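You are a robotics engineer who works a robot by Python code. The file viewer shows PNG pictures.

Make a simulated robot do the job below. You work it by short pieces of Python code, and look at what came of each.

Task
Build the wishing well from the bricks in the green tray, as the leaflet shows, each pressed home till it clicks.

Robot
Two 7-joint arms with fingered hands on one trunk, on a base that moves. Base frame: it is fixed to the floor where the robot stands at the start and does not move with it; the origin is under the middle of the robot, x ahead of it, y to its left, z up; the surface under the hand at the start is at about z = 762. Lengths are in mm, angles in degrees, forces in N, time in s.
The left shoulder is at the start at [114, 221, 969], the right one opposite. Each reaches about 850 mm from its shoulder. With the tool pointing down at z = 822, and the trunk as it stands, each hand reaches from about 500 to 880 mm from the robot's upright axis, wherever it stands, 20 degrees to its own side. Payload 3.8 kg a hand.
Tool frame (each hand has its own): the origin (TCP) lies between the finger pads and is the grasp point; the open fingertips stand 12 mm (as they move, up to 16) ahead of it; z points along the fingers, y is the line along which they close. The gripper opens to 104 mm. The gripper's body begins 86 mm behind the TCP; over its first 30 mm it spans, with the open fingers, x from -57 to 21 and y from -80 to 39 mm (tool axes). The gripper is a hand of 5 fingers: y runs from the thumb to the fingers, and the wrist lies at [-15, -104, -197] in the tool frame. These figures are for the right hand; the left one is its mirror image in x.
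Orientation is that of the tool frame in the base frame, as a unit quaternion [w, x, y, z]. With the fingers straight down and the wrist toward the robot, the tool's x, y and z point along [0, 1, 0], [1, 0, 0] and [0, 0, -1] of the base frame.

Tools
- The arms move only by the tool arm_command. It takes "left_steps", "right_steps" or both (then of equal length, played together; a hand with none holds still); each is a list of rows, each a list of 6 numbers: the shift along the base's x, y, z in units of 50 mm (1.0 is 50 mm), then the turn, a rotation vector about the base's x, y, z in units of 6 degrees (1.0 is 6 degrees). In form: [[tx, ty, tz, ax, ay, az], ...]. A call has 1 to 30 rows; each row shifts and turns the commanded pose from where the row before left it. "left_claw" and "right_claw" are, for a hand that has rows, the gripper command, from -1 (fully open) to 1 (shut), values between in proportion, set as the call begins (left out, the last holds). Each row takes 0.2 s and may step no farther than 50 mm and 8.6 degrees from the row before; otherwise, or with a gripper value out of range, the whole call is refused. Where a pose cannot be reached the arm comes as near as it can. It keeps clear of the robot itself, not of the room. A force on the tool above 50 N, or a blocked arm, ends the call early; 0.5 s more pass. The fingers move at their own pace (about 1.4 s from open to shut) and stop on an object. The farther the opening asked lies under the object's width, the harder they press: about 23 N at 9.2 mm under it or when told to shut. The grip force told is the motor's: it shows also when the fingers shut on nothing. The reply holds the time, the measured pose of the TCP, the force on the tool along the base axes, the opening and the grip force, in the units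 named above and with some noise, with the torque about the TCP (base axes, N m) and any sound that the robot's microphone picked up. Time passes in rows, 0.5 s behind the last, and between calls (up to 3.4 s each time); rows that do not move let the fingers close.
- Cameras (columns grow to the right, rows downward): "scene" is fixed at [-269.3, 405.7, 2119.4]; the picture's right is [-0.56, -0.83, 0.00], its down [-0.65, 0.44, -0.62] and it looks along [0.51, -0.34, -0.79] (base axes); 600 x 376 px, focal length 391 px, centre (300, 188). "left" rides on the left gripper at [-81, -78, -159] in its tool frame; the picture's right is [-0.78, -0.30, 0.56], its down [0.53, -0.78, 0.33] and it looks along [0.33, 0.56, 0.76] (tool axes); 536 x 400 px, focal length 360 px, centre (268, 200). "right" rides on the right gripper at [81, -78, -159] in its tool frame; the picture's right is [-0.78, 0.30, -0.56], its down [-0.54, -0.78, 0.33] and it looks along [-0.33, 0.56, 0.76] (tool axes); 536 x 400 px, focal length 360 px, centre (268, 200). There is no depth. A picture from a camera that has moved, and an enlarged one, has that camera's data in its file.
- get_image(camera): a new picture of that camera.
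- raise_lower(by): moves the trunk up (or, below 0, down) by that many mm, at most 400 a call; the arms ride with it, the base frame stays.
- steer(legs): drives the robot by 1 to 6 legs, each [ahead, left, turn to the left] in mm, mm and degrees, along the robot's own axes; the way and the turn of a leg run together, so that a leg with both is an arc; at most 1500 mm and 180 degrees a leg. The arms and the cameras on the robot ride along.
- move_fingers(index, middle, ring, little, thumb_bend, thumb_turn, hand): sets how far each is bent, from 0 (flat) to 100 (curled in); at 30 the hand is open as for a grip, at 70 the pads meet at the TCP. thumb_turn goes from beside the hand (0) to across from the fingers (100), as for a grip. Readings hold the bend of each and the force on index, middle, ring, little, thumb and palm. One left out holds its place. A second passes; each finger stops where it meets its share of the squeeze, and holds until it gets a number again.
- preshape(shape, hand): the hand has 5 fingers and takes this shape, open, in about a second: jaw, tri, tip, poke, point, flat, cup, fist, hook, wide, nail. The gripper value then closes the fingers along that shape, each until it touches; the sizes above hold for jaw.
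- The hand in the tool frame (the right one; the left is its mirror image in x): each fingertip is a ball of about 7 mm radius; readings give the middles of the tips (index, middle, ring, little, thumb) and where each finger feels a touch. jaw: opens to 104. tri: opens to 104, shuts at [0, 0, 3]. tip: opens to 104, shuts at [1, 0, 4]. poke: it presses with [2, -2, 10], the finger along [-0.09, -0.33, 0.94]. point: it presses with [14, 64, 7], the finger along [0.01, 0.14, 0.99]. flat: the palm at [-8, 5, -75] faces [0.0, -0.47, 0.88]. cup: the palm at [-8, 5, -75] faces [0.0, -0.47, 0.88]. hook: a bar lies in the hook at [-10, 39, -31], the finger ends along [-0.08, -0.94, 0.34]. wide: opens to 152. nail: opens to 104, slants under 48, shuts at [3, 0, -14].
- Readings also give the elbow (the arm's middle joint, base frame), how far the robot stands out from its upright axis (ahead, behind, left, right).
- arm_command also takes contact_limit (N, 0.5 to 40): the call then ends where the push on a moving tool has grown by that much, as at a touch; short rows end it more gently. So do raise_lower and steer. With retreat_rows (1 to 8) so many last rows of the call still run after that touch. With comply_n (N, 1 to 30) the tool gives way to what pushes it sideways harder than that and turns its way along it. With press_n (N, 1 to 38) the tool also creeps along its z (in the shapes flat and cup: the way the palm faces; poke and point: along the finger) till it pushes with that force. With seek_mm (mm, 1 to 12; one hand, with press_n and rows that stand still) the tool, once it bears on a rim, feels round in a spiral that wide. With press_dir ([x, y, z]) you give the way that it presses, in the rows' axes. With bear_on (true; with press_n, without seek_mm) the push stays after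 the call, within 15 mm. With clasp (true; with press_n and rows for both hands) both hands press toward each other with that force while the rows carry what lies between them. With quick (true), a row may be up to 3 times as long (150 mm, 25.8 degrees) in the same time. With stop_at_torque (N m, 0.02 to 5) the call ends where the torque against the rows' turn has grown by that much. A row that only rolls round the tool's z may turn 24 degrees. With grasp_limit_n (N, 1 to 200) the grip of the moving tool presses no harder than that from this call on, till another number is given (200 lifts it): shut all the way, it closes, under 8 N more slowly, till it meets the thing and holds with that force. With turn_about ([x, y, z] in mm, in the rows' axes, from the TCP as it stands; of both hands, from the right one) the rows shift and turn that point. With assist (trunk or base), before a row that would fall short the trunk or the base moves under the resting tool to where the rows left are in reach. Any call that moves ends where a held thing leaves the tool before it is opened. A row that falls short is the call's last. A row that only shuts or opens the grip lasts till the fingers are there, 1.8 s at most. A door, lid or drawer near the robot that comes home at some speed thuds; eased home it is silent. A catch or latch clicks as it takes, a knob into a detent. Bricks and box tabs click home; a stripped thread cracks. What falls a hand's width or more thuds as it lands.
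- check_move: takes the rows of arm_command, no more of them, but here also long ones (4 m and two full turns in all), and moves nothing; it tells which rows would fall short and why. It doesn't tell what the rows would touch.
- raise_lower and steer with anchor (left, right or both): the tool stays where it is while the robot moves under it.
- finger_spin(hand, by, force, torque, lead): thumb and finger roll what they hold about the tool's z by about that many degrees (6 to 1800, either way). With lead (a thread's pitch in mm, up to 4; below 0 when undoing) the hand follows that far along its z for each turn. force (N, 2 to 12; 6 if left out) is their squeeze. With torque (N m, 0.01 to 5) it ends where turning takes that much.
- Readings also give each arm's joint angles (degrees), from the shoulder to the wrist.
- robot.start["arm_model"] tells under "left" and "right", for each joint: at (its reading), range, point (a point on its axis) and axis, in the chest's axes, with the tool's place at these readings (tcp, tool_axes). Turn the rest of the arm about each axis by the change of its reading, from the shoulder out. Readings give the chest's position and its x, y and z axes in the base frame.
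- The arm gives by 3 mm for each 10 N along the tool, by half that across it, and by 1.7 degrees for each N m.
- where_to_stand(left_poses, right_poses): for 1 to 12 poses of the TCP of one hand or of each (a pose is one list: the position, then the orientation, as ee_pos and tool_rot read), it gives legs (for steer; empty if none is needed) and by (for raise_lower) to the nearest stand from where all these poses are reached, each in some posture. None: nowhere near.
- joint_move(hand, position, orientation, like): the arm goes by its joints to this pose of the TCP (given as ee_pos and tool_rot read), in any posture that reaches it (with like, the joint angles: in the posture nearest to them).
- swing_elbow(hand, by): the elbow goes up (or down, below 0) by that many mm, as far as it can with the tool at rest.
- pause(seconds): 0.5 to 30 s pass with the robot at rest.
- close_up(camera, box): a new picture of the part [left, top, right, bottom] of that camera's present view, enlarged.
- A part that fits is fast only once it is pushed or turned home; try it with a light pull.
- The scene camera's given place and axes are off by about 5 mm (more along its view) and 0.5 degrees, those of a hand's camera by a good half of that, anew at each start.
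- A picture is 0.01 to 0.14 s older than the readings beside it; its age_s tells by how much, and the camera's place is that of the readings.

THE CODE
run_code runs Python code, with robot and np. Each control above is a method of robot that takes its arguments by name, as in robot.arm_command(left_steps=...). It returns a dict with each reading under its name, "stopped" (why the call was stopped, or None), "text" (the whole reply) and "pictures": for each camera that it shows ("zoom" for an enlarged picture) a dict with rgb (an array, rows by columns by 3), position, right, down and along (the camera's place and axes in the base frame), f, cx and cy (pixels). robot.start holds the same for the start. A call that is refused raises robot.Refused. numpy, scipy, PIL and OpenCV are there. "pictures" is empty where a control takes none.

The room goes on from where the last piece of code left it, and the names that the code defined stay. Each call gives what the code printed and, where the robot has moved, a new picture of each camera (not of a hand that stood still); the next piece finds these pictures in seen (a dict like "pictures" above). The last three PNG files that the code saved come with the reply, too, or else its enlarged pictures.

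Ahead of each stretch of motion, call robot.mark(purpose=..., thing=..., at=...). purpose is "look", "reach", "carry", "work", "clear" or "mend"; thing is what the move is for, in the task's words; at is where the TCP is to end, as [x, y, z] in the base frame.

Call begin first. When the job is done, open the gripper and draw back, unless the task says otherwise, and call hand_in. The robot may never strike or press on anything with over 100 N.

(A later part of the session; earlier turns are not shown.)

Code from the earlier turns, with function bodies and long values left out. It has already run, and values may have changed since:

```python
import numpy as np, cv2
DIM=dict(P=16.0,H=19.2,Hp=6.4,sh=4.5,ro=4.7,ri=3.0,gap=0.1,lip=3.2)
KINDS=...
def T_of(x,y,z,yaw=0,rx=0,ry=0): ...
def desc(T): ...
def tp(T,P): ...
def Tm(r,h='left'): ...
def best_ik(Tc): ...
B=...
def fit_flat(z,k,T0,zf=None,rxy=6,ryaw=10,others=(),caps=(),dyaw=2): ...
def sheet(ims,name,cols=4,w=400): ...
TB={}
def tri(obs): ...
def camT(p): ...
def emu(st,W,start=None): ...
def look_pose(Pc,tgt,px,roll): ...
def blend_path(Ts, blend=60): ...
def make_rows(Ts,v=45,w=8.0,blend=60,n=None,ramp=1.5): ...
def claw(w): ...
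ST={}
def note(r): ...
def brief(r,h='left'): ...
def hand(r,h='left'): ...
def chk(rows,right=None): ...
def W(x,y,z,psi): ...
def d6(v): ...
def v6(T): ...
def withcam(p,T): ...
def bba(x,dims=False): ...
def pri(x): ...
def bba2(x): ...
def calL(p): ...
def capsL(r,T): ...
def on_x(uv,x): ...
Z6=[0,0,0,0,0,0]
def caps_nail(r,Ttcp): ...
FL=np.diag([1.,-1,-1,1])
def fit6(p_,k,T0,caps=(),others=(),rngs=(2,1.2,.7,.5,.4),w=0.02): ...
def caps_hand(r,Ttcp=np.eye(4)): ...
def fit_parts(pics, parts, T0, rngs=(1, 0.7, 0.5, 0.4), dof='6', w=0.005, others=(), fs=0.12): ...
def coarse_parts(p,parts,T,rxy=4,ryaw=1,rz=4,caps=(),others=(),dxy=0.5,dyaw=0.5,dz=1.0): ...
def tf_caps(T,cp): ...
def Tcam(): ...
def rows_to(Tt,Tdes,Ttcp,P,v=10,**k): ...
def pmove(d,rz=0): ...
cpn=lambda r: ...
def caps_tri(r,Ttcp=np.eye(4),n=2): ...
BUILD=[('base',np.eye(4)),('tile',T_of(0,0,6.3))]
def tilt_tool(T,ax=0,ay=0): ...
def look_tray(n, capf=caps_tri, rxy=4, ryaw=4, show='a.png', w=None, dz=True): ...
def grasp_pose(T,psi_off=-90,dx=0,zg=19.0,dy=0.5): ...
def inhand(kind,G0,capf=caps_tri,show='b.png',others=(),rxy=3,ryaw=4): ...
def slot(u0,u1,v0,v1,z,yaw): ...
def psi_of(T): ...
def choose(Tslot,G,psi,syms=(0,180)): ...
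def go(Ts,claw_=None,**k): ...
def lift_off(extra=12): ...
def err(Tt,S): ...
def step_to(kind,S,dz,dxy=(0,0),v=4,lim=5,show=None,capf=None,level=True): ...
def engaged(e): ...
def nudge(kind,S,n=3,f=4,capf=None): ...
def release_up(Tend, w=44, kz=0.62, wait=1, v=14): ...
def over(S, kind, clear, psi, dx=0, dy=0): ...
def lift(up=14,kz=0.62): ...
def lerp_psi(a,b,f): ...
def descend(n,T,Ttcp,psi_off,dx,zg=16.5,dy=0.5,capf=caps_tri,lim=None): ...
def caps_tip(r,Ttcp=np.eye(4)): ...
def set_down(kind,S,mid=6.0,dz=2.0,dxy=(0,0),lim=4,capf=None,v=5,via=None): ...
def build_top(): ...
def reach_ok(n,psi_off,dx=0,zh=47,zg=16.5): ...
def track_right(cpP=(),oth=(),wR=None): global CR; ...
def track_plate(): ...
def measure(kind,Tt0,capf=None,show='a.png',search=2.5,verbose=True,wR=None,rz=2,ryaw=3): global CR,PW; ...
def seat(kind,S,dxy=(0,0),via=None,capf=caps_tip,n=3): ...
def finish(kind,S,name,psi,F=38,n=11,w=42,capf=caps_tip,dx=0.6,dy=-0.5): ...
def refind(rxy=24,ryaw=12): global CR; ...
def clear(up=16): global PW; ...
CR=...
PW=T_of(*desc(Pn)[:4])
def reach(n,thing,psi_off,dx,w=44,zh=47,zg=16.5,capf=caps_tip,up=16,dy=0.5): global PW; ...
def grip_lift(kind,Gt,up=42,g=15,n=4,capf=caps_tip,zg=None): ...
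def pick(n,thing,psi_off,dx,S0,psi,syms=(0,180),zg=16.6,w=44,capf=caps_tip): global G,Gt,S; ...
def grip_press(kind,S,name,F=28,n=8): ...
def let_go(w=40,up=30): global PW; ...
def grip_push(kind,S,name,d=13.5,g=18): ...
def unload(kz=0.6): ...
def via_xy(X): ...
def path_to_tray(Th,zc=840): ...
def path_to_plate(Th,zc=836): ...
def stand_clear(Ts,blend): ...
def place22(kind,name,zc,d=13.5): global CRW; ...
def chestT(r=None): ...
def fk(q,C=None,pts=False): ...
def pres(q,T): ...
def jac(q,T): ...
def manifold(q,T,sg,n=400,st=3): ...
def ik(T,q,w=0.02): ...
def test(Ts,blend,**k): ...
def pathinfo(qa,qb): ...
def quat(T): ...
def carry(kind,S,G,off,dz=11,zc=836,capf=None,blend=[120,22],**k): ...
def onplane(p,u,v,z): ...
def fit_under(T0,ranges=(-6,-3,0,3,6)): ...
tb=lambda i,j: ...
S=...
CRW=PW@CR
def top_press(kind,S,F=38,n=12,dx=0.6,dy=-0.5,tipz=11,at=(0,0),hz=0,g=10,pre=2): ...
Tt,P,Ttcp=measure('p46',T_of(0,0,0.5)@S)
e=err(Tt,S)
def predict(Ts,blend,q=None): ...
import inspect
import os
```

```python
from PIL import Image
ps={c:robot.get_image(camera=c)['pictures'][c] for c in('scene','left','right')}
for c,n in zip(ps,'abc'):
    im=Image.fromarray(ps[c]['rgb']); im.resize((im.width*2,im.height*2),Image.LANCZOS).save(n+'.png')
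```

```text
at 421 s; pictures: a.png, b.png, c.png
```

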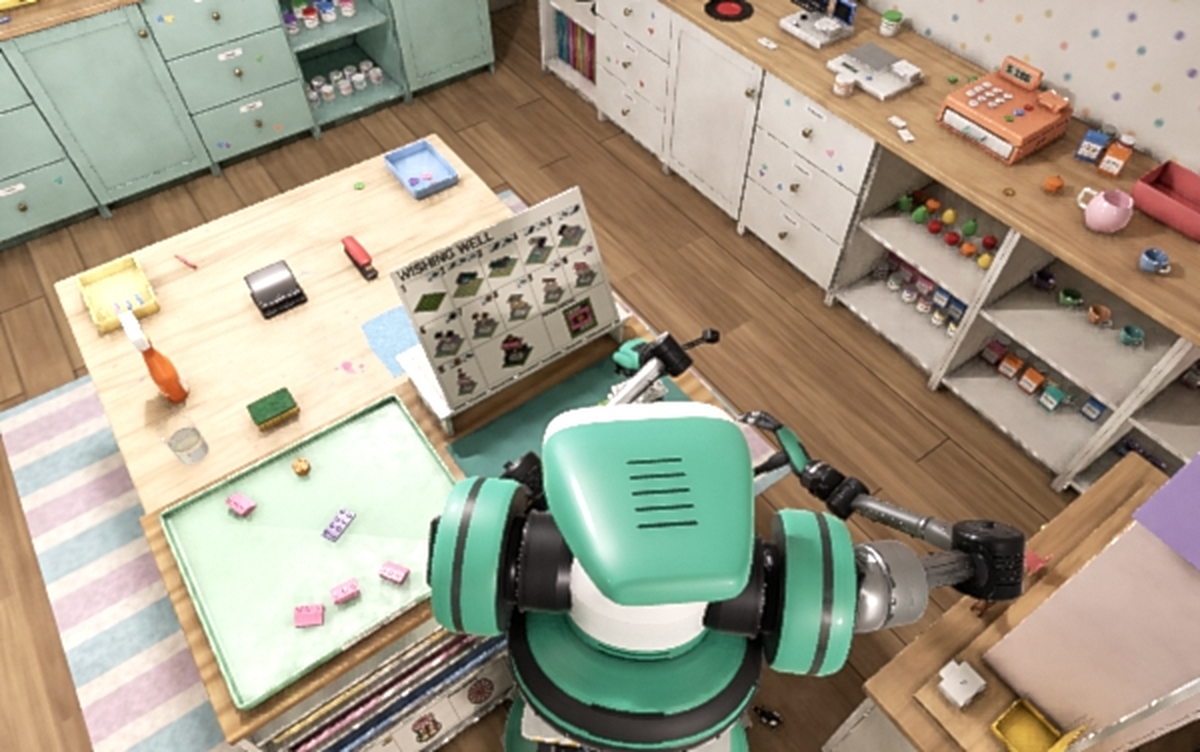

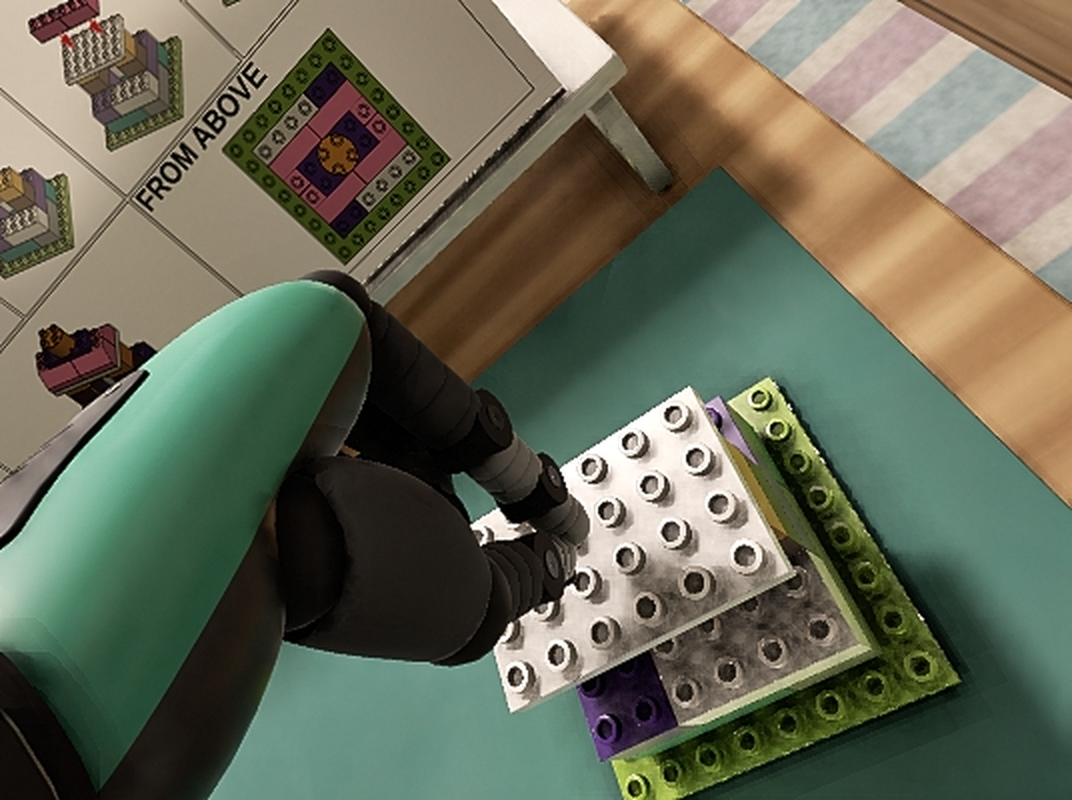

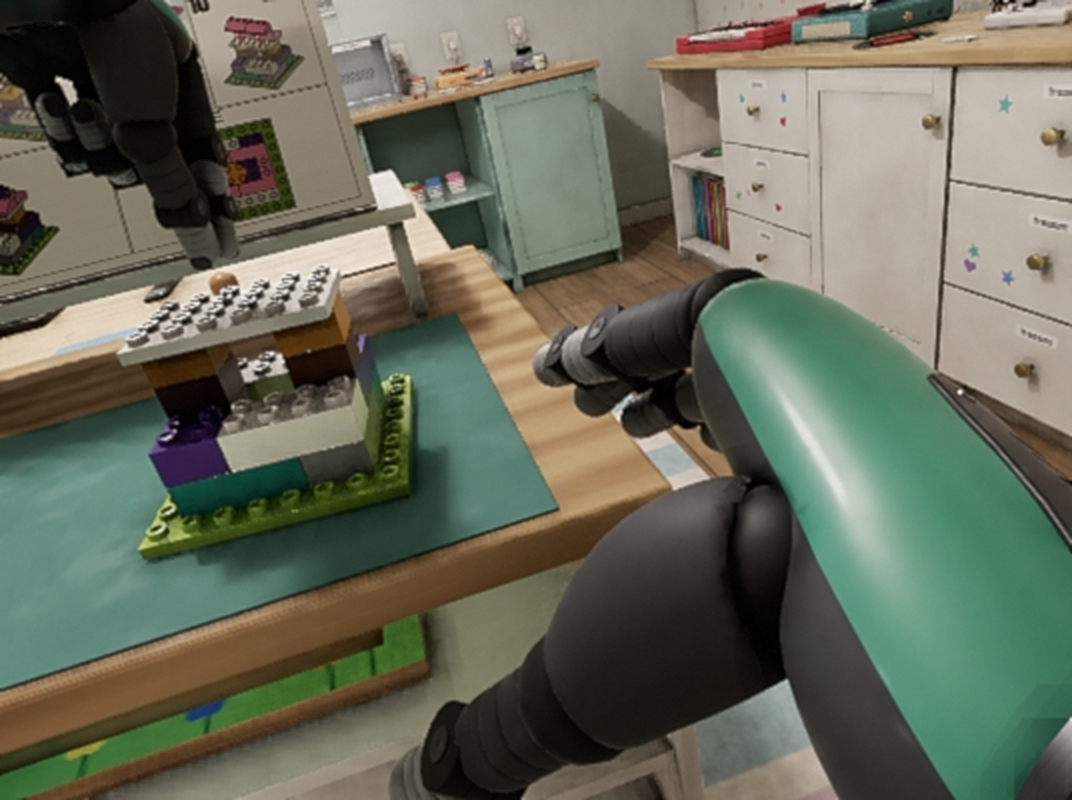

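```python
s=open('vis.py').read(); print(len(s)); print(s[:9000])
z=robot.close_up(camera='left',box=[100,0,240,140])['pictures']['zoom']; Image.fromarray(z['rgb']).save('a.png')
z=robot.close_up(camera='scene',box=[135,270,215,325])['pictures']['zoom']; Image.fromarray(z['rgb']).save('b.png')
z=robot.close_up(camera='left',box=[0,0,110,75])['pictures']['zoom']; Image.fromarray(z['rgb']).save('c.png')
```

```text
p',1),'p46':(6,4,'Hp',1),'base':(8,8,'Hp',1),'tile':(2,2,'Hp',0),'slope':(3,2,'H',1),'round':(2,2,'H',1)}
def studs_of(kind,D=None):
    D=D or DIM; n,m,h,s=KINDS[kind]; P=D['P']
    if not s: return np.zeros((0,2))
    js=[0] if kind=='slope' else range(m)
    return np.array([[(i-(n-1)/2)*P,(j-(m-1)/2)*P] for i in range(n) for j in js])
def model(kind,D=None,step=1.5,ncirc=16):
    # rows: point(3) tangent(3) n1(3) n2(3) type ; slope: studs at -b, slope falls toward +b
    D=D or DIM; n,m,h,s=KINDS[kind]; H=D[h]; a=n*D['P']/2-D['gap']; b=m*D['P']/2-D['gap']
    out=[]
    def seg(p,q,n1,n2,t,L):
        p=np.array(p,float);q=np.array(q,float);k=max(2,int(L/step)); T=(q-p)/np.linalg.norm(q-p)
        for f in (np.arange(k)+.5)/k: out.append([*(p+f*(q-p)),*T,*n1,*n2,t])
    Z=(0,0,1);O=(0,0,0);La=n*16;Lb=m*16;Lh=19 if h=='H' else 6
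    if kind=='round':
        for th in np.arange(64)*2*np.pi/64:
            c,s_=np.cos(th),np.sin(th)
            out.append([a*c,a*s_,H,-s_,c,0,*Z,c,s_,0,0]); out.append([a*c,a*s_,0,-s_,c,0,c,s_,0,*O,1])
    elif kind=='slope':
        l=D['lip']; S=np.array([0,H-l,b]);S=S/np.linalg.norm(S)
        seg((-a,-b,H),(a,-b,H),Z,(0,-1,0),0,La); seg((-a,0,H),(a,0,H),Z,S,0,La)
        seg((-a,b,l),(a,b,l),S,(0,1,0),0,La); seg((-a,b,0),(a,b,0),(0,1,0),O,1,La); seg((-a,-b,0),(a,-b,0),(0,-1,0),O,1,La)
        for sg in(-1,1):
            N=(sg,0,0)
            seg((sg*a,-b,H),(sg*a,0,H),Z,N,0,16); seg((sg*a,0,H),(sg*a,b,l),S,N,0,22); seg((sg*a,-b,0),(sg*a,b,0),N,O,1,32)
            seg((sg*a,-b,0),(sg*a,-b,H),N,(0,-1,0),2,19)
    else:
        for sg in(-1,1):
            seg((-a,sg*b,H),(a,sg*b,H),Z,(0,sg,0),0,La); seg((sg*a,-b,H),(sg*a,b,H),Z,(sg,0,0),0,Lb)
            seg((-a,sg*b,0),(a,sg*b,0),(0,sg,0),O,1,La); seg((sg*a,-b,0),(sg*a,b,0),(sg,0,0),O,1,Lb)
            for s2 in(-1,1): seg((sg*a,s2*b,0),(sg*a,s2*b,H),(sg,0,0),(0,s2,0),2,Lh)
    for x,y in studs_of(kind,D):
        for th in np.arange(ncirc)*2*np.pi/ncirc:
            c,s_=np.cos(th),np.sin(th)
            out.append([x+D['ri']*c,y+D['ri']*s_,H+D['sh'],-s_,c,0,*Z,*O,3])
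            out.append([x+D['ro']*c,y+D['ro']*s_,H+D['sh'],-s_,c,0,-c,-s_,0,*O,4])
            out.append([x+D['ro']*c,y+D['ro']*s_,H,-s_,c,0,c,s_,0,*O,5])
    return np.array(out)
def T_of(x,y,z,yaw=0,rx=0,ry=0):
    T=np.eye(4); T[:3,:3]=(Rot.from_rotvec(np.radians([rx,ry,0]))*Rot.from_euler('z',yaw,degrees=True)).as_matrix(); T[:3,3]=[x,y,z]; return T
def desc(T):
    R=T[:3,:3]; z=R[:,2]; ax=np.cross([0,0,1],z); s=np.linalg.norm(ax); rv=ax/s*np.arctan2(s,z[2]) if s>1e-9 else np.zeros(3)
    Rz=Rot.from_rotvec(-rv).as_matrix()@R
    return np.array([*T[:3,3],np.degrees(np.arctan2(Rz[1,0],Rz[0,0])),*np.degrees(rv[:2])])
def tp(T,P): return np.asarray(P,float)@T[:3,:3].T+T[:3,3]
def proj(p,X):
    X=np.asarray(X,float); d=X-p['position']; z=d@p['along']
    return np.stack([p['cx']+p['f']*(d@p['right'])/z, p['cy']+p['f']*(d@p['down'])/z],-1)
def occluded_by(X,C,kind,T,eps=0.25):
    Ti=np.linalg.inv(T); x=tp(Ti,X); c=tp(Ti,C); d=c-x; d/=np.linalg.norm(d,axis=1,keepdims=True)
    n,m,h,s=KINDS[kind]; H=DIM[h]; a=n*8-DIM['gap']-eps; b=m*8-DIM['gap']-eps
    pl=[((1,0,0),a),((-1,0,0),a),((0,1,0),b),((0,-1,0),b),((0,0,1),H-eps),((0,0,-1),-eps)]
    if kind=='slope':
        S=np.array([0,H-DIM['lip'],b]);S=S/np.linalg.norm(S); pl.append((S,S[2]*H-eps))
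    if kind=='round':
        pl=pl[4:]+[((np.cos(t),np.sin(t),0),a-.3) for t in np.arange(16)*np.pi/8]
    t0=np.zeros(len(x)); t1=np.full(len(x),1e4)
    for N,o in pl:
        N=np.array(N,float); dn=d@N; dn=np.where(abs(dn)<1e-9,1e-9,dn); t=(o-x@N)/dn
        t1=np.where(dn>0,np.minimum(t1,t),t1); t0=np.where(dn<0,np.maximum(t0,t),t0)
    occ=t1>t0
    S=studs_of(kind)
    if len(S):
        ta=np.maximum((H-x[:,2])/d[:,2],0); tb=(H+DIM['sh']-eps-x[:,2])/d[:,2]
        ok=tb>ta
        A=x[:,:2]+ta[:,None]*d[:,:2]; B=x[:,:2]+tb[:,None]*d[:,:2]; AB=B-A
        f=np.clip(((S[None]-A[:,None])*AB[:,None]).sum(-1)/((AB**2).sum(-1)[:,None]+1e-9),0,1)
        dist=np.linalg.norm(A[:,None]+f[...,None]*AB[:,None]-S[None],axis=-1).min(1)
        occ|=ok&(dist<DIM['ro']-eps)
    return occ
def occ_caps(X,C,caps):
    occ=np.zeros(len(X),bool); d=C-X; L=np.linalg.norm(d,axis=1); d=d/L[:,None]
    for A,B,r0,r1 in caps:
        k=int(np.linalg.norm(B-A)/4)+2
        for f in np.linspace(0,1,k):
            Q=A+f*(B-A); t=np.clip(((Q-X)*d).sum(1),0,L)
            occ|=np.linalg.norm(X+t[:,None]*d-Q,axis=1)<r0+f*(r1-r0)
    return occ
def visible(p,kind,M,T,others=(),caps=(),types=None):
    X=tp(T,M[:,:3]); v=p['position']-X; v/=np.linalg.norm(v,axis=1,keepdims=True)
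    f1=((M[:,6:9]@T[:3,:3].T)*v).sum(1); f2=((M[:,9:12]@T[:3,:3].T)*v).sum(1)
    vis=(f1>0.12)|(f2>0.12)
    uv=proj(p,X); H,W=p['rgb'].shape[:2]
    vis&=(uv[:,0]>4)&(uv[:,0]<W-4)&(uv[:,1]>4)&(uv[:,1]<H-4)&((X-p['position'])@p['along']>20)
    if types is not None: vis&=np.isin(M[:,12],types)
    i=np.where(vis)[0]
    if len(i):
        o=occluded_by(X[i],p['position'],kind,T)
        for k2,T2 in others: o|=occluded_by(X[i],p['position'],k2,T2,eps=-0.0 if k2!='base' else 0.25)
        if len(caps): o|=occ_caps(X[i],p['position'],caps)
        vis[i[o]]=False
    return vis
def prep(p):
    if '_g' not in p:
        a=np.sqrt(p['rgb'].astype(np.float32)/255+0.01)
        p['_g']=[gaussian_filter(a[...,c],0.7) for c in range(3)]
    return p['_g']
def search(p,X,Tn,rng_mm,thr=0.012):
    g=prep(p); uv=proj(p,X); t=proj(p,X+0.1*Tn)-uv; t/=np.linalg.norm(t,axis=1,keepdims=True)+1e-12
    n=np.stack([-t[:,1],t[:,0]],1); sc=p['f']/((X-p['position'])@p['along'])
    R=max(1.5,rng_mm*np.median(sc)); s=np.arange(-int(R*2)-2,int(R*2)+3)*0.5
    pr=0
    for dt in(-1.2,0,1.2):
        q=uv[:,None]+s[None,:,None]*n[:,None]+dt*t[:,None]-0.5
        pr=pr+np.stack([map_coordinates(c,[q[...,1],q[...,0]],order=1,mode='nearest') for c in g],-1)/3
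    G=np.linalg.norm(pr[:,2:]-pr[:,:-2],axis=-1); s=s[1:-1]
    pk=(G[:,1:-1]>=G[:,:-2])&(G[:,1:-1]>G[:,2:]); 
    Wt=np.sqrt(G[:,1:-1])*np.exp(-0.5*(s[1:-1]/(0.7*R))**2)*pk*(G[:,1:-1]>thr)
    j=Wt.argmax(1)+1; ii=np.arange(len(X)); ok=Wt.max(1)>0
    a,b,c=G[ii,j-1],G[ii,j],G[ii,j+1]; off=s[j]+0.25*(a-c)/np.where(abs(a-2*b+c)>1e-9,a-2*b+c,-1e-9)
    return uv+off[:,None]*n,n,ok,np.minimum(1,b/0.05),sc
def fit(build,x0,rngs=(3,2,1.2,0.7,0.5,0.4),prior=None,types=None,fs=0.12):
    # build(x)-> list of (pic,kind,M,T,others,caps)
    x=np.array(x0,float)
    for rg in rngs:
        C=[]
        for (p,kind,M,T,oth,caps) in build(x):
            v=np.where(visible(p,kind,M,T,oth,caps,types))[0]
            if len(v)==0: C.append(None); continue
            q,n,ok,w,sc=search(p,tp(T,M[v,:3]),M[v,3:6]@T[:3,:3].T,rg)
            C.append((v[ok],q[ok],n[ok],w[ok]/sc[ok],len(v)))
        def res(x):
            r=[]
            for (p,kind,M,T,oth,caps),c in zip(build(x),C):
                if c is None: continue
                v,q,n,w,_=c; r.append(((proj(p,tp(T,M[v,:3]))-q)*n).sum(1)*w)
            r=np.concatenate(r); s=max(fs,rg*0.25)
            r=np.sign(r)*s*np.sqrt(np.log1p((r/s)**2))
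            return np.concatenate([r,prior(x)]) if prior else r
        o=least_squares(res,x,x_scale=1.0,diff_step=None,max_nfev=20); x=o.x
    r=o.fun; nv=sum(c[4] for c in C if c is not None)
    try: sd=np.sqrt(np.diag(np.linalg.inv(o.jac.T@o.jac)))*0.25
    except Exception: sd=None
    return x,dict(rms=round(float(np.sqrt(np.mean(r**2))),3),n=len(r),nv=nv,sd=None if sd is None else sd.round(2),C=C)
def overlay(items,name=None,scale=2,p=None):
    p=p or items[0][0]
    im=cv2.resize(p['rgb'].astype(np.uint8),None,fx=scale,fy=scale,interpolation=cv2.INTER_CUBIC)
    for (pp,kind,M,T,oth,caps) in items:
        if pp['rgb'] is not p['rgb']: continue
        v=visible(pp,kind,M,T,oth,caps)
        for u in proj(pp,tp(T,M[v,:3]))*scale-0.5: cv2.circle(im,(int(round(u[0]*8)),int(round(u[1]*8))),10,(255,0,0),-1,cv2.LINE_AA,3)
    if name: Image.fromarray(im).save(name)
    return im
at 421 s; pictures: a.png, b.png, c.png
```

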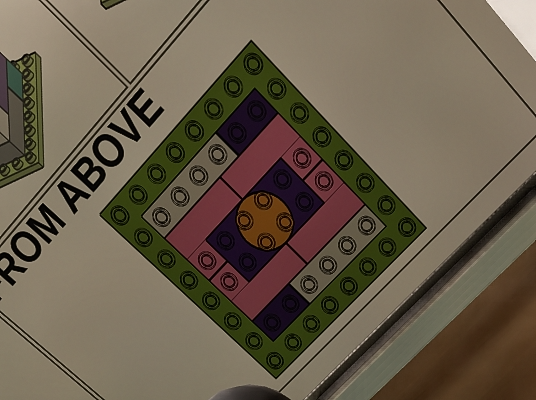

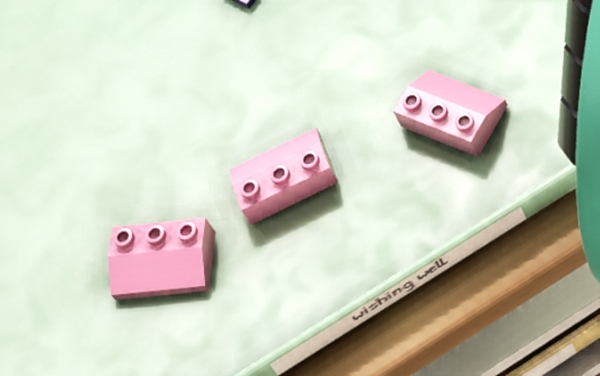

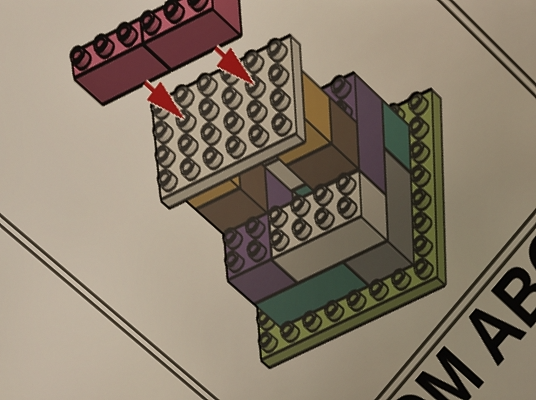

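```python
try:
    txt=open('printed.txt').read(); print(len(txt))
except Exception as e: print(e)
T=Tm(ST['r'])
def tryp(Ts,blend,lab='',**k):
    rows=make_rows(Ts,blend=blend,**k); t=chk(rows[:30]); print(lab,len(rows),'stand %.0f'%stand_clear(Ts,blend),t.split('\n')[0][:300]); return rows
Th=grasp_pose(TB['s3'],0,dx=2,zg=47); print(Th[:3,3],psi_of(Th))
for (x1,y1,z1,p1,x2,y2,z2,p2) in [(500,185,860,5,520,420,830,25),(510,185,860,0,550,420,825,20),(500,185,850,10,490,400,820,35),(520,185,850,0,560,450,820,20)]:
    Ts=[T,W(x1,y1,z1,p1),W(x2,y2,z2,p2),Th]
    tryp(Ts,[120,120],str((x1,y1,z1,p1,x2,y2,z2,p2)))
```

```text
0
[448.83 556.08 812.9 ] 62.140131151642
(500, 185, 860, 5, 520, 420, 830, 25) 19 stand 75 every row is in reach
(510, 185, 860, 0, 550, 420, 825, 20) 20 stand 64 every row is in reach
(500, 185, 850, 10, 490, 400, 820, 35) 18 stand 77 every row is in reach
(520, 185, 850, 0, 560, 450, 820, 20) 21 stand 53 every row is in reach
at 421 s; pictures: scene
```

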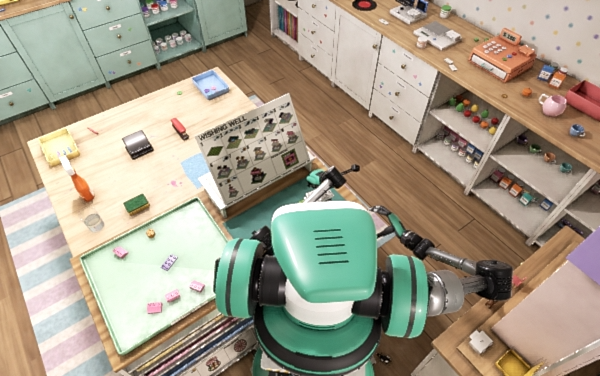

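```python
src='''
def reach2(n,thing,vias,psi_off,dx,w=58,zh=47,zg=17,blend=None,g=15,Th=None):
    global PW
    Th=grasp_pose(TB[n],psi_off,dx=dx,zg=zh) if Th is None else Th; Tg=grasp_pose(TB[n],psi_off,dx=dx,zg=zg)
    ST['thing']=thing; robot.mark(purpose='reach',thing=thing,at=[float(x) for x in Tg[:3,3]])
    r=go([Tm(ST['r'])]+vias+[Th],claw_=claw(w),blend=blend or [120]*len(vias),grasp_limit_n=g)
    if r is None: return None
    hand(r)
    E,s,inf=track_plate(); Pn=CRW@np.linalg.inv(CR); print('plate now',desc(Pn),s)
    if s>0.33: PW=T_of(*desc(Pn)[:4])
    return look_tray(n,caps_tip)
'''
open('l6.py','w').write(src); exec(compile(src,'l6.py','exec'))
o=reach2('s3','pink slope brick',[W(500,185,862,8),W(505,410,828,30)],0,2)
```

```text
t 425.3 pos [451.9 553.9 810.1] psi 62.2 z [-0.004, -0.009, -1.0] F [1.0, -0.5, 0.0] M [-0.01, -0.03, 0.01] open 59.5 grip 0.0 stopped None ["left joints allow a turn about the tool's z of: [250.0, -40.0]"]
 tips [[-0.1, 35.9, 3.9], [9.2, -4.4, -47.4], [24.2, -6.9, -55.3], [36.7, -8.3, -62.0], [0.0, -36.4, 2.6]] bend [47.0, 93.0, 95.0, 96.0, 48.0, 100.0] ff [0.0, 0.1, 0.0, 0.0, 0.1, 0.0] q [-50.3, 9.6, 52.1, 129.7, 10.0, -81.3, 75.5] []
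plate now [ 483.08 -182.63  761.89   -4.53    0.06   -0.08] 0.446
s3 [445.28 556.65 765.06  62.21] moved [-1.56  0.07 -0.84  0.07] score 0.558 0.049 265 in tool [ 6.46 -1.14 45.57]
at 425 s; pictures: scene, left, a.png
```

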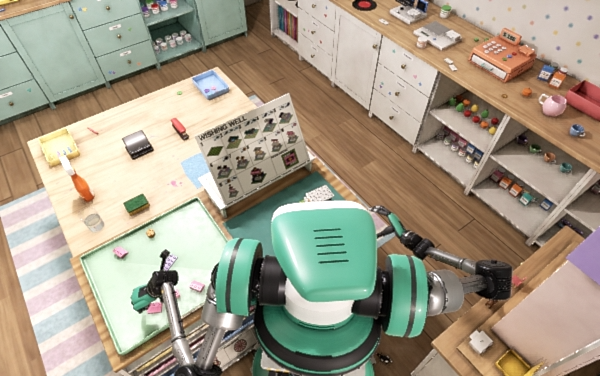

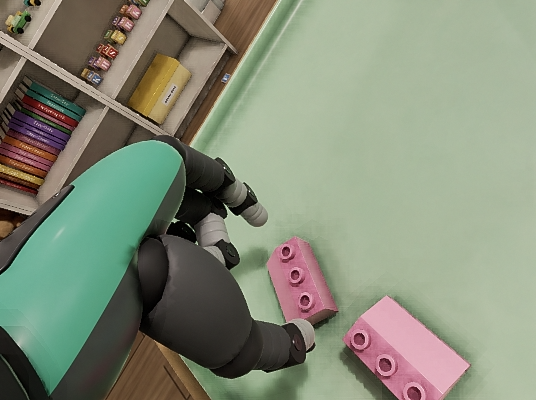

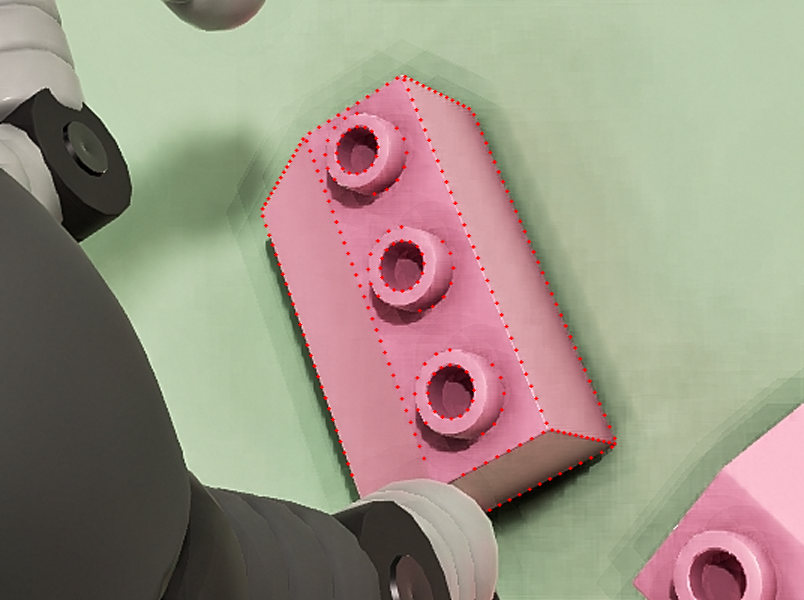

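```python
T,Ttcp,s=o
ZS=2*6.35+4*19.1
SL={'FR':slot(4,6,4,5,ZS,-90),'FL':slot(1,3,4,5,ZS,-90),'NR':slot(4,6,2,3,ZS,90),'NL':slot(1,3,2,3,ZS,90)}
S=SL['FR']; ST['dest']=[float(x) for x in tp(PW@S,[0,-4,17+3.5])]
T,Ttcp,Gt,s=descend('s3',T,Ttcp,0,4,zg=16.8,dy=0.2,capf=caps_tip)
print(Gt[:3,3],s)
if s>0.4 and abs(Gt[1,3])<3 and 14.5<Gt[2,3]<20 and abs(ST['r']['left_ft_force'][2])<3:
    G=grip_lift('slope',Gt,zg=16.8 if Gt[2,3]>16.8 else None)
    Tp=PW@S@np.linalg.inv(G); print('place at',Tp[:3,3],psi_of(Tp),Tp[:3,2])
```

```text
t 426.5 pos [448.5 554.3 782.4] psi 62.1 z [-0.002, 0.0, -1.0] F [-0.3, 0.3, -0.7] M [0.01, -0.03, 0.01] open 59.5 grip 0.1 stopped None ["left joints allow a turn about the tool's z of: [250.0, -50.0]"]
s3 [445.79 555.01 763.93  62.06] moved [ 0.51 -1.64 -1.13 -0.15] score 0.555 0.073 276 in tool [ 2.94 -1.13 18.18]
[ 2.94 -1.13 18.18] 0.555
t 427.8 pos [448.5 554.1 781.9] psi 62.1 z [-0.002, 0.0, -1.0] F [-0.08, 0.16, 0.04] M [0.04, 0.02, 0.02] open 42.8 grip 15.1 stopped None ["left joints allow a turn about the tool's z of: [250.0, -50.0]"]
 tips [[0.0, 26.9, 4.2], [9.0, -4.2, -51.0], [24.9, -6.8, -59.2], [35.8, -8.4, -64.8], [-0.1, -29.0, 2.8]] bend [54.0, 95.0, 97.0, 98.0, 53.0, 100.0] ff [13.8, 0.0, 0.0, 0.0, 13.8, 0.0] q [-49.2, 8.1, 48.6, 126.2, 5.8, -77.0, 76.6] [('left_touch', [[-0.1, 22.9, 2.8], None, None, None, [0.2, -23.8, 3.7]])]
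t 428.9 pos [449.8 554.7 823.5] psi 62.1 z [-0.002, 0.0, -1.0] F [0.4, 0.6, 0.6] M [0.02, -0.02, 0.0] open 41.6 grip 14.7 stopped None ["left joints allow a turn about the tool's z of: [250.0, -40.0]"]
 tips [[0.0, 26.9, 4.2], [9.3, -2.9, -59.8], [24.6, -4.6, -64.7], [37.1, -5.2, -69.4], [-0.1, -29.0, 2.8]] bend [54.0, 100.0, 100.0, 100.0, 55.0, 100.0] ff [14.3, 0.1, 0.0, 0.0, 14.3, 0.0] q [-51.2, 9.0, 53.5, 131.8, 10.6, -82.3, 75.0] [('left_touch', [[-0.1, 23.5, 3.8], None, None, None, [-0.1, -24.0, 3.3]])]
in hand [  2.91   0.04 -16.06 -90.15  -0.44   0.44] score 0.646 0.057 248 [0.18 0.14 0.26 0.14 0.2  0.14]
place at [ 494.04 -207.66  867.02] -94.37215399568176 [ 0.01  0.01 -1.  ]
at 429 s; pictures: scene, left, a.png, b.png
```

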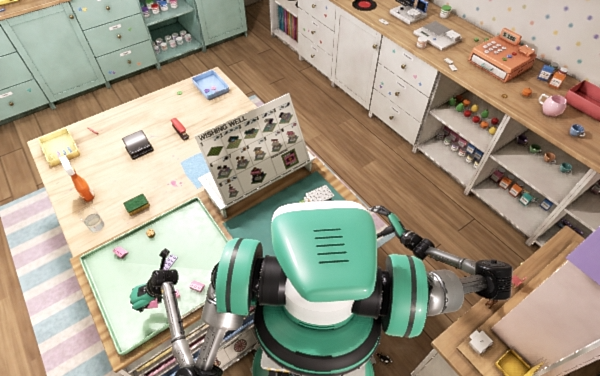

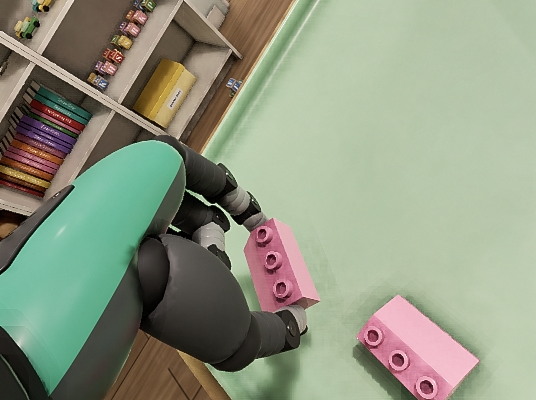

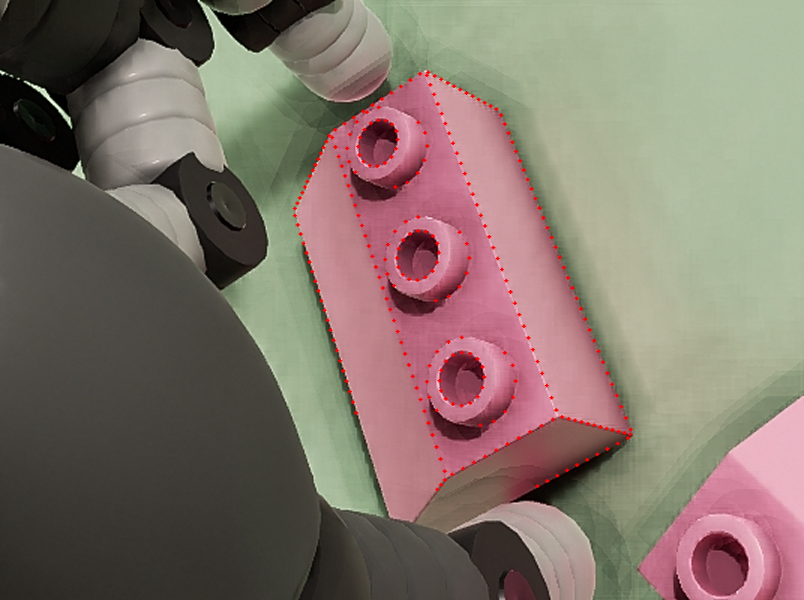

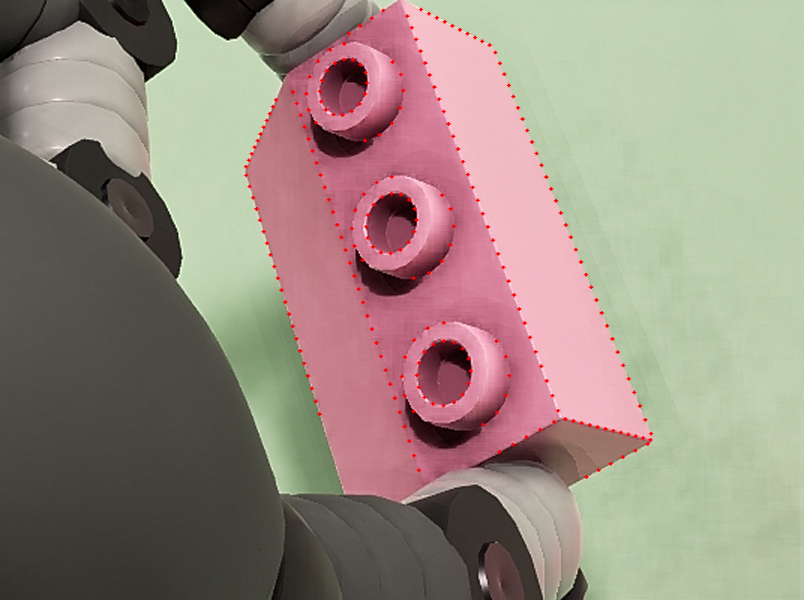

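```python
src='''
def carry2(kind,S,G,vias,off=(0,0),dz=10,zc=892,blend=None,dry=False,rz=2,**k):
    global CRW
    Tdes=T_of(off[0],off[1],dz)@S; Th=PW@Tdes@np.linalg.inv(G); Tc=Th.copy(); Tc[2,3]=max(zc,Th[2,3]+12)
    Ts=[Tm(ST['r'])]+vias+[Tc,Th]; bl=blend or [120]*len(vias)+[16]
    if dry: return tryp(Ts,bl,ramp=2)
    r=go(Ts,blend=bl,ramp=2,**k)
    if r is None: return None
    hand(r); print('elbow',r['left_elbow'])
    Tt,P,Ttcp=measure(kind,np.linalg.inv(PW)@Tcam()@G,search=5,ryaw=5,rz=rz); e=err(Tt,S); print('err',e,ST['ok'],'in hand',desc(FL@P@Tt))
    if ST['ok']: CRW=PW@CR
    return e
'''
open('l7.py','w').write(src); exec(compile(src,'l7.py','exec'))
vias=[W(515,410,838,25),W(510,170,880,-22)]
rows=carry2('slope',S,G,vias,dry=True)
if 'fall short' not in chk(rows[:30]) and len(rows)<=30: e=carry2('slope',S,G,vias)
```

```text
22 stand 68 every row is in reach
t 433.9 pos [ 493.9 -207.7  875.9] psi -94.5 z [0.006, 0.002, -1.0] F [0.5, 0.0, -0.5] M [0.01, 0.03, -0.01] open 41.1 grip 14.8 stopped None ["left joints allow a turn about the tool's z of: [40.0, -130.0]"]
 tips [[0.0, 26.9, 4.2], [9.7, -1.6, -58.9], [25.2, -5.4, -64.9], [37.1, -5.2, -69.4], [-0.1, -29.0, 2.8]] bend [54.0, 100.0, 100.0, 100.0, 55.0, 100.0] ff [14.2, 0.0, 0.0, 0.1, 14.2, 0.1] q [54.0, 13.2, -40.1, 69.2, 52.0, -68.7, -24.0] [('left_touch', [[-0.3, 24.2, 4.1], None, None, None, [-0.2, -24.6, 3.1]])]
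elbow [395.5, 199.2, 1023.9]
plate [ 483.57 -183.73  761.73   -4.53    0.09    0.13] 0.48 0.089 1426 | right change [ 0.05 -0.04  0.21 -0.02] 0.44 0.126
piece left [ 14.57 -22.17  98.02 -90.03   0.09  -0.14] 0.61 0.054 | stereo [ 14.57 -22.19  98.04 -90.01   0.04  -0.17] 0.07
err [-1.37  1.72  8.94 -0.01  0.04 -0.17] True in hand [  2.71   0.15 -16.05 -90.09  -0.27   0.36]
at 434 s; pictures: scene, left, a.png
```

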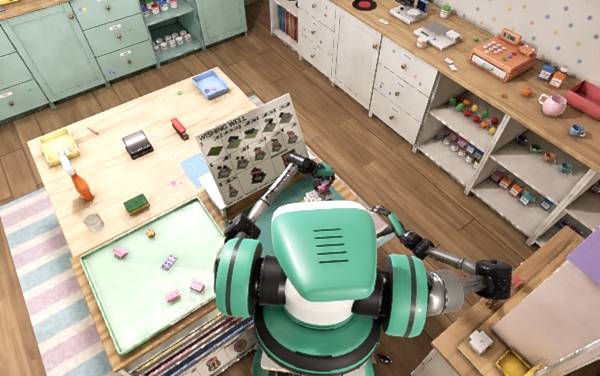

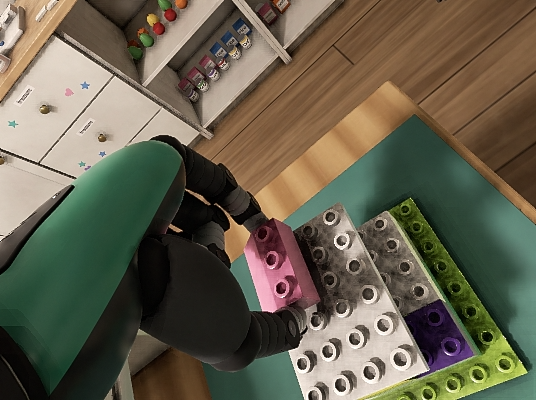

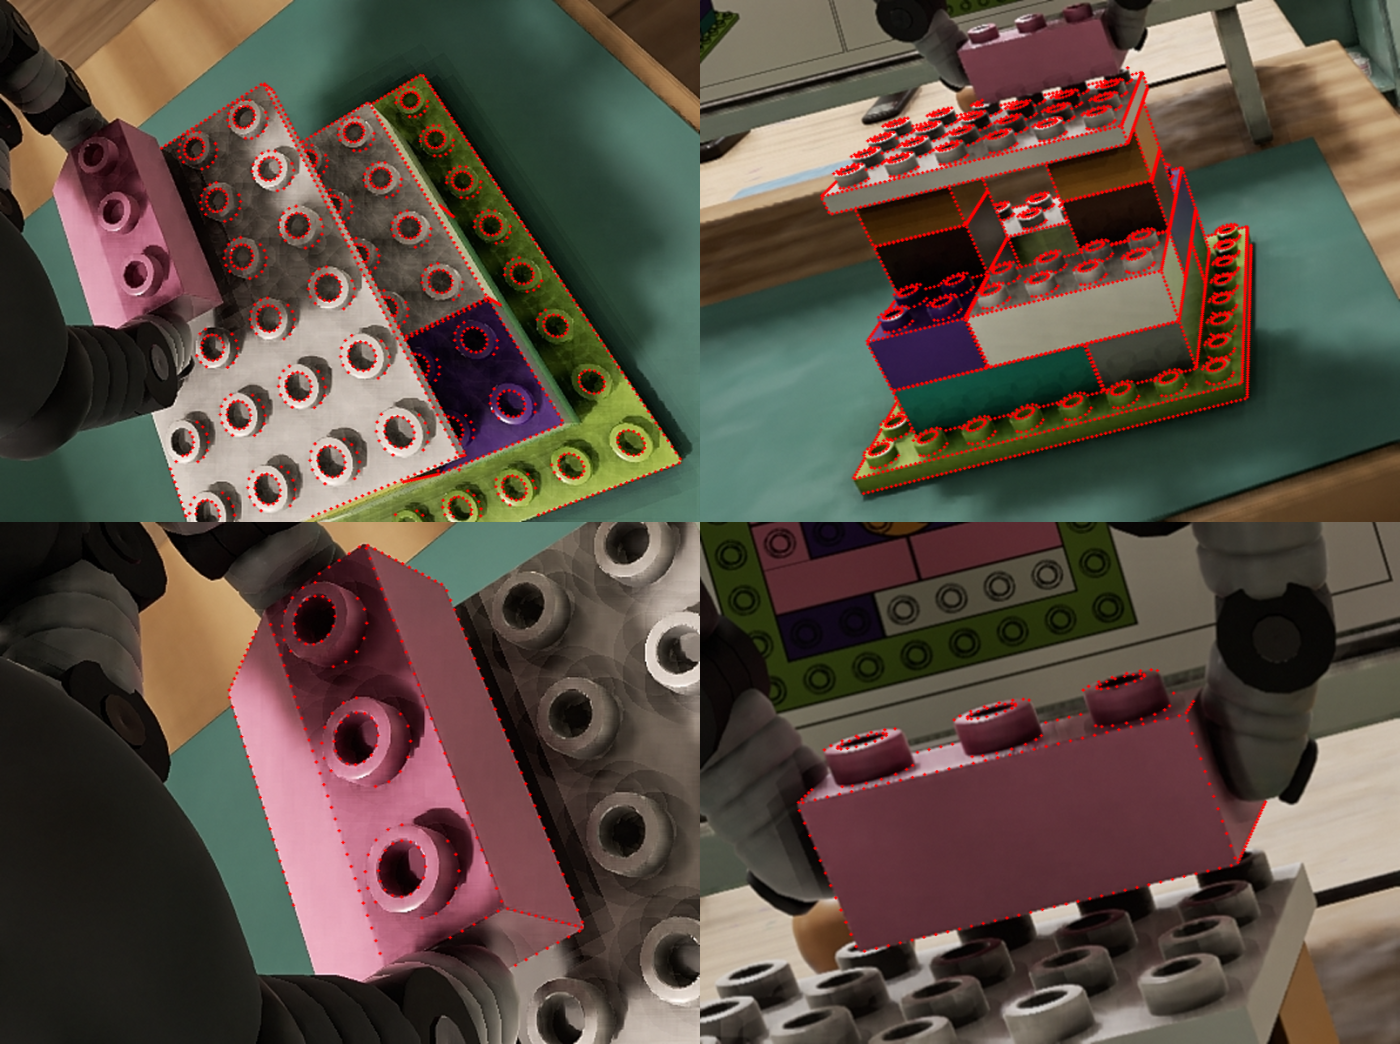

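```python
e=seat('slope',S)
```

```text
t 434.9 pos [ 494.4 -208.3  869.9] psi -94.4 z [0.006, -0.0, -1.0] F [0.0, 0.7, 1.0] M [0.02, -0.01, -0.03] open 41.0 grip 14.4 stopped None ["left joints allow a turn about the tool's z of: [40.0, -130.0]"]
plate [ 482.06 -183.02  760.56   -4.64    0.07    0.24] 0.49 0.089 1388 | right change [-0.13 -0.1  -0.02 -0.04] 0.47 0.126
piece left [ 15.9  -23.92  92.79 -90.     0.16  -0.89] 0.59 0.054 | stereo [ 15.9  -23.96  92.78 -89.99   0.08  -0.91] 0.066
err [-0.03 -0.06  3.68  0.01  0.08 -0.91] True
engaged True
 tips [[0.0, 26.9, 4.2], [9.7, -1.6, -58.9], [25.2, -5.4, -64.9], [37.1, -5.2, -69.4], [-0.1, -29.0, 2.8]] bend [54.0, 100.0, 100.0, 100.0, 55.0, 100.0] ff [14.2, 0.0, 0.0, 0.0, 14.7, 0.1] q [53.9, 12.8, -40.2, 68.1, 51.9, -67.9, -24.6] [('left_touch', [[-0.6, 23.9, 4.7], None, None, None, [-1.5, -23.7, 3.4]])]
at 435 s; pictures: scene, left, a.png
```

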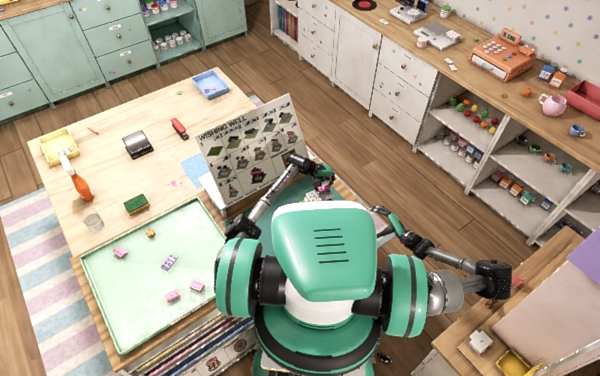

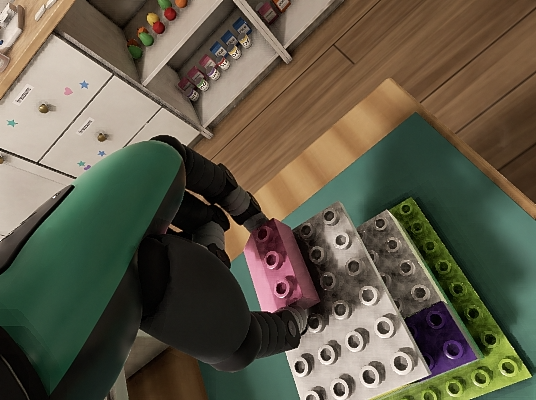

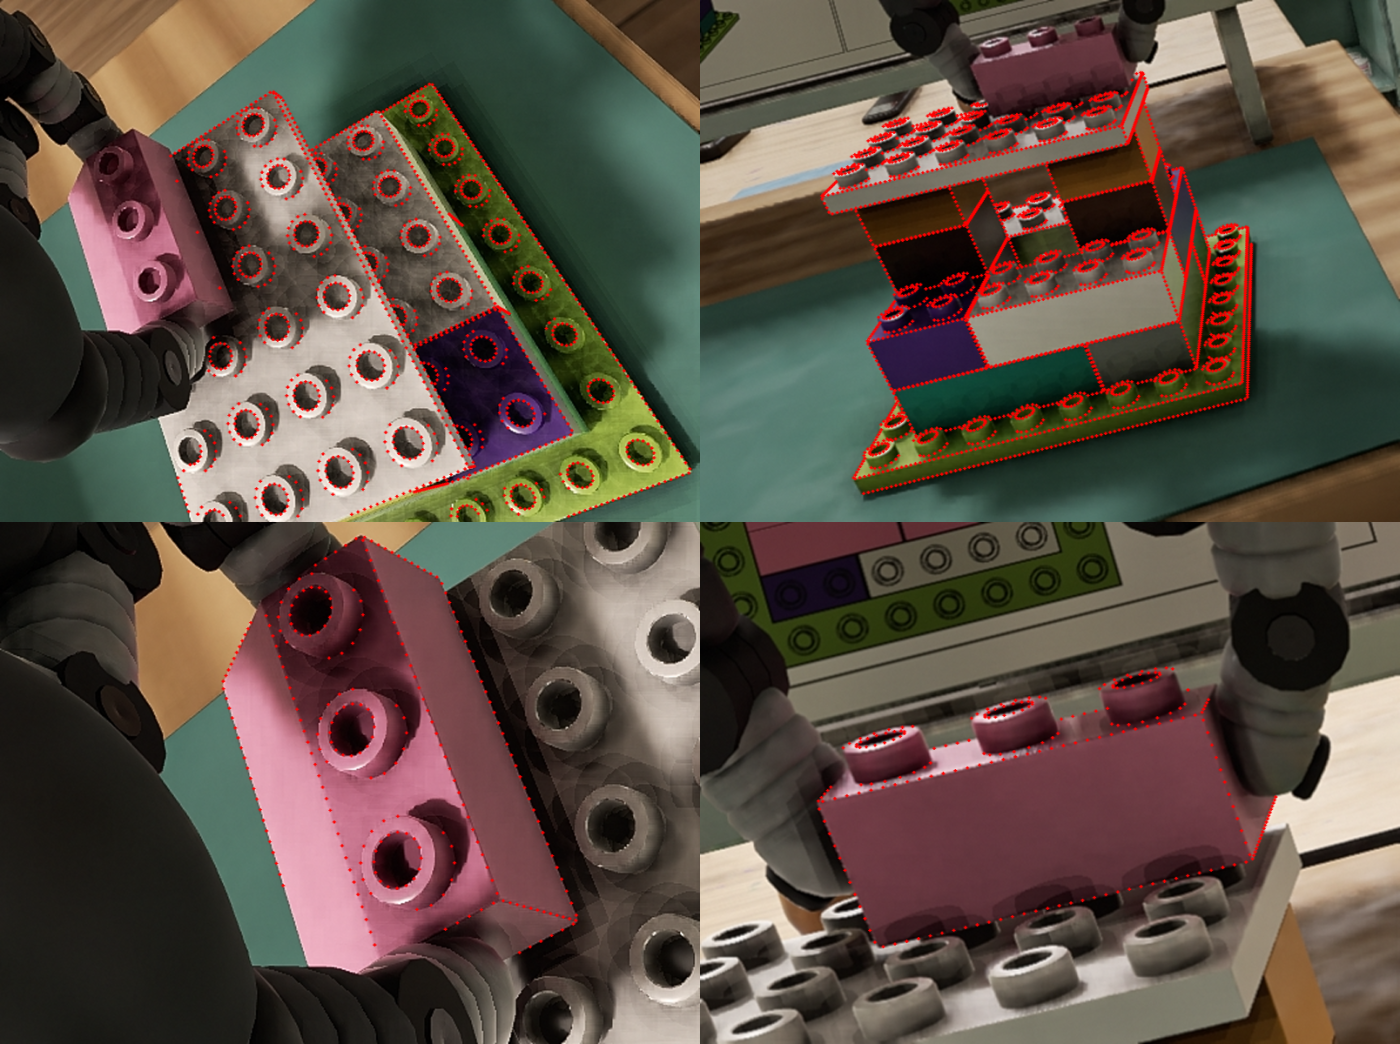

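```python
src='''
def over_notch(S,b=-2.0,clear=4.0,ez=3.6,psi=None):
    Tt,P,Ttcp=ST['Tt'],ST['P'],ST['Ttcp']; Pw=Ttcp@P
    c=tp(Pw@S,[0,b,ez+19.1+4.2]); d=desc(Pw@S)[3]; p=psi_of(Ttcp); p=p+((d-p+90)%180-90)
    return W(c[0],c[1],c[2]+11+clear,p)
def notch_press(S,F=34,n=12,b=-2.0,w=2.5,g=15):
    r=note(robot.arm_command(left_steps=[Z6],left_claw=claw(w),grasp_limit_n=g)); brief(r); hand(r)
    for i in range(3):
        if r['left_opening']>w+3: r=note(robot.arm_command(left_steps=[Z6]*2)); brief(r); hand(r)
    Tt,P,Ttcp=ST['Tt'],ST['P'],ST['Ttcp']; Pw=Ttcp@P
    tips=np.array(r['left_fingertips'])[[0,4]]; mid=tips.mean(0)
    c=tp(Pw@Tt,[0,b,19.1+8.7+2.5]); T1=Ttcp.copy(); T1[:3,3]=c-Ttcp[:3,:3]@mid
    print('shift',T1[:3,3]-Ttcp[:3,3])
    r=note(robot.arm_command(left_steps=make_rows([Ttcp,T1],v=5,ramp=1)+[Z6]*n,press_n=F,press_dir=[0,0,-1])); brief(r); hand(r)
    return r
'''
open('l8.py','w').write(src); exec(compile(src,'l8.py','exec'))
Te=over_notch(S); print(Te[:3,3],psi_of(Te))
robot.mark(purpose='work',thing=ST['thing'],at=[float(x) for x in Te[:3,3]-[0,0,10]])
r=release_up(Te,w=56,wait=1); hand(r)
Tt,P,Ttcp=measure('slope',T_of(0,0,3.6)@S); e=err(Tt,S); print('err',e,engaged(e))
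```

```text
[ 494.49 -208.11  891.48] -94.63869775310359
t 437.1 pos [ 493.7 -208.2  892. ] psi -94.7 z [0.002, 0.002, -1.0] F [0.5, 0.1, 0.1] M [0.03, 0.0, 0.0] open 56.1 grip 0.0 stopped None ["left joints allow a turn about the tool's z of: [40.0, -130.0]"]
 tips [[-0.6, 34.9, 4.0], [9.4, -3.9, -47.0], [25.3, -6.6, -55.9], [36.1, -8.3, -62.7], [0.6, -36.4, 2.7]] bend [48.0, 93.0, 95.0, 96.0, 49.0, 100.0] ff [0.0, 0.0, 0.1, 0.1, 0.0, 0.0] q [55.2, 13.2, -39.5, 70.0, 52.6, -70.5, -23.5] []
plate [ 484.24 -183.12  761.91   -4.36    0.21   -0.17] 0.51 0.086 1410 | right change [0.03 0.18 0.11 0.01] 0.45 0.126
piece left [ 15.95 -24.01  92.47 -90.05  -0.08  -0.87] 0.64 0.049 | stereo [ 15.89 -23.94  92.61 -89.96  -0.    -0.87] 0.068
err [-0.04 -0.03  3.51  0.04 -0.   -0.87] True
at 437 s; pictures: scene, left, a.png
```

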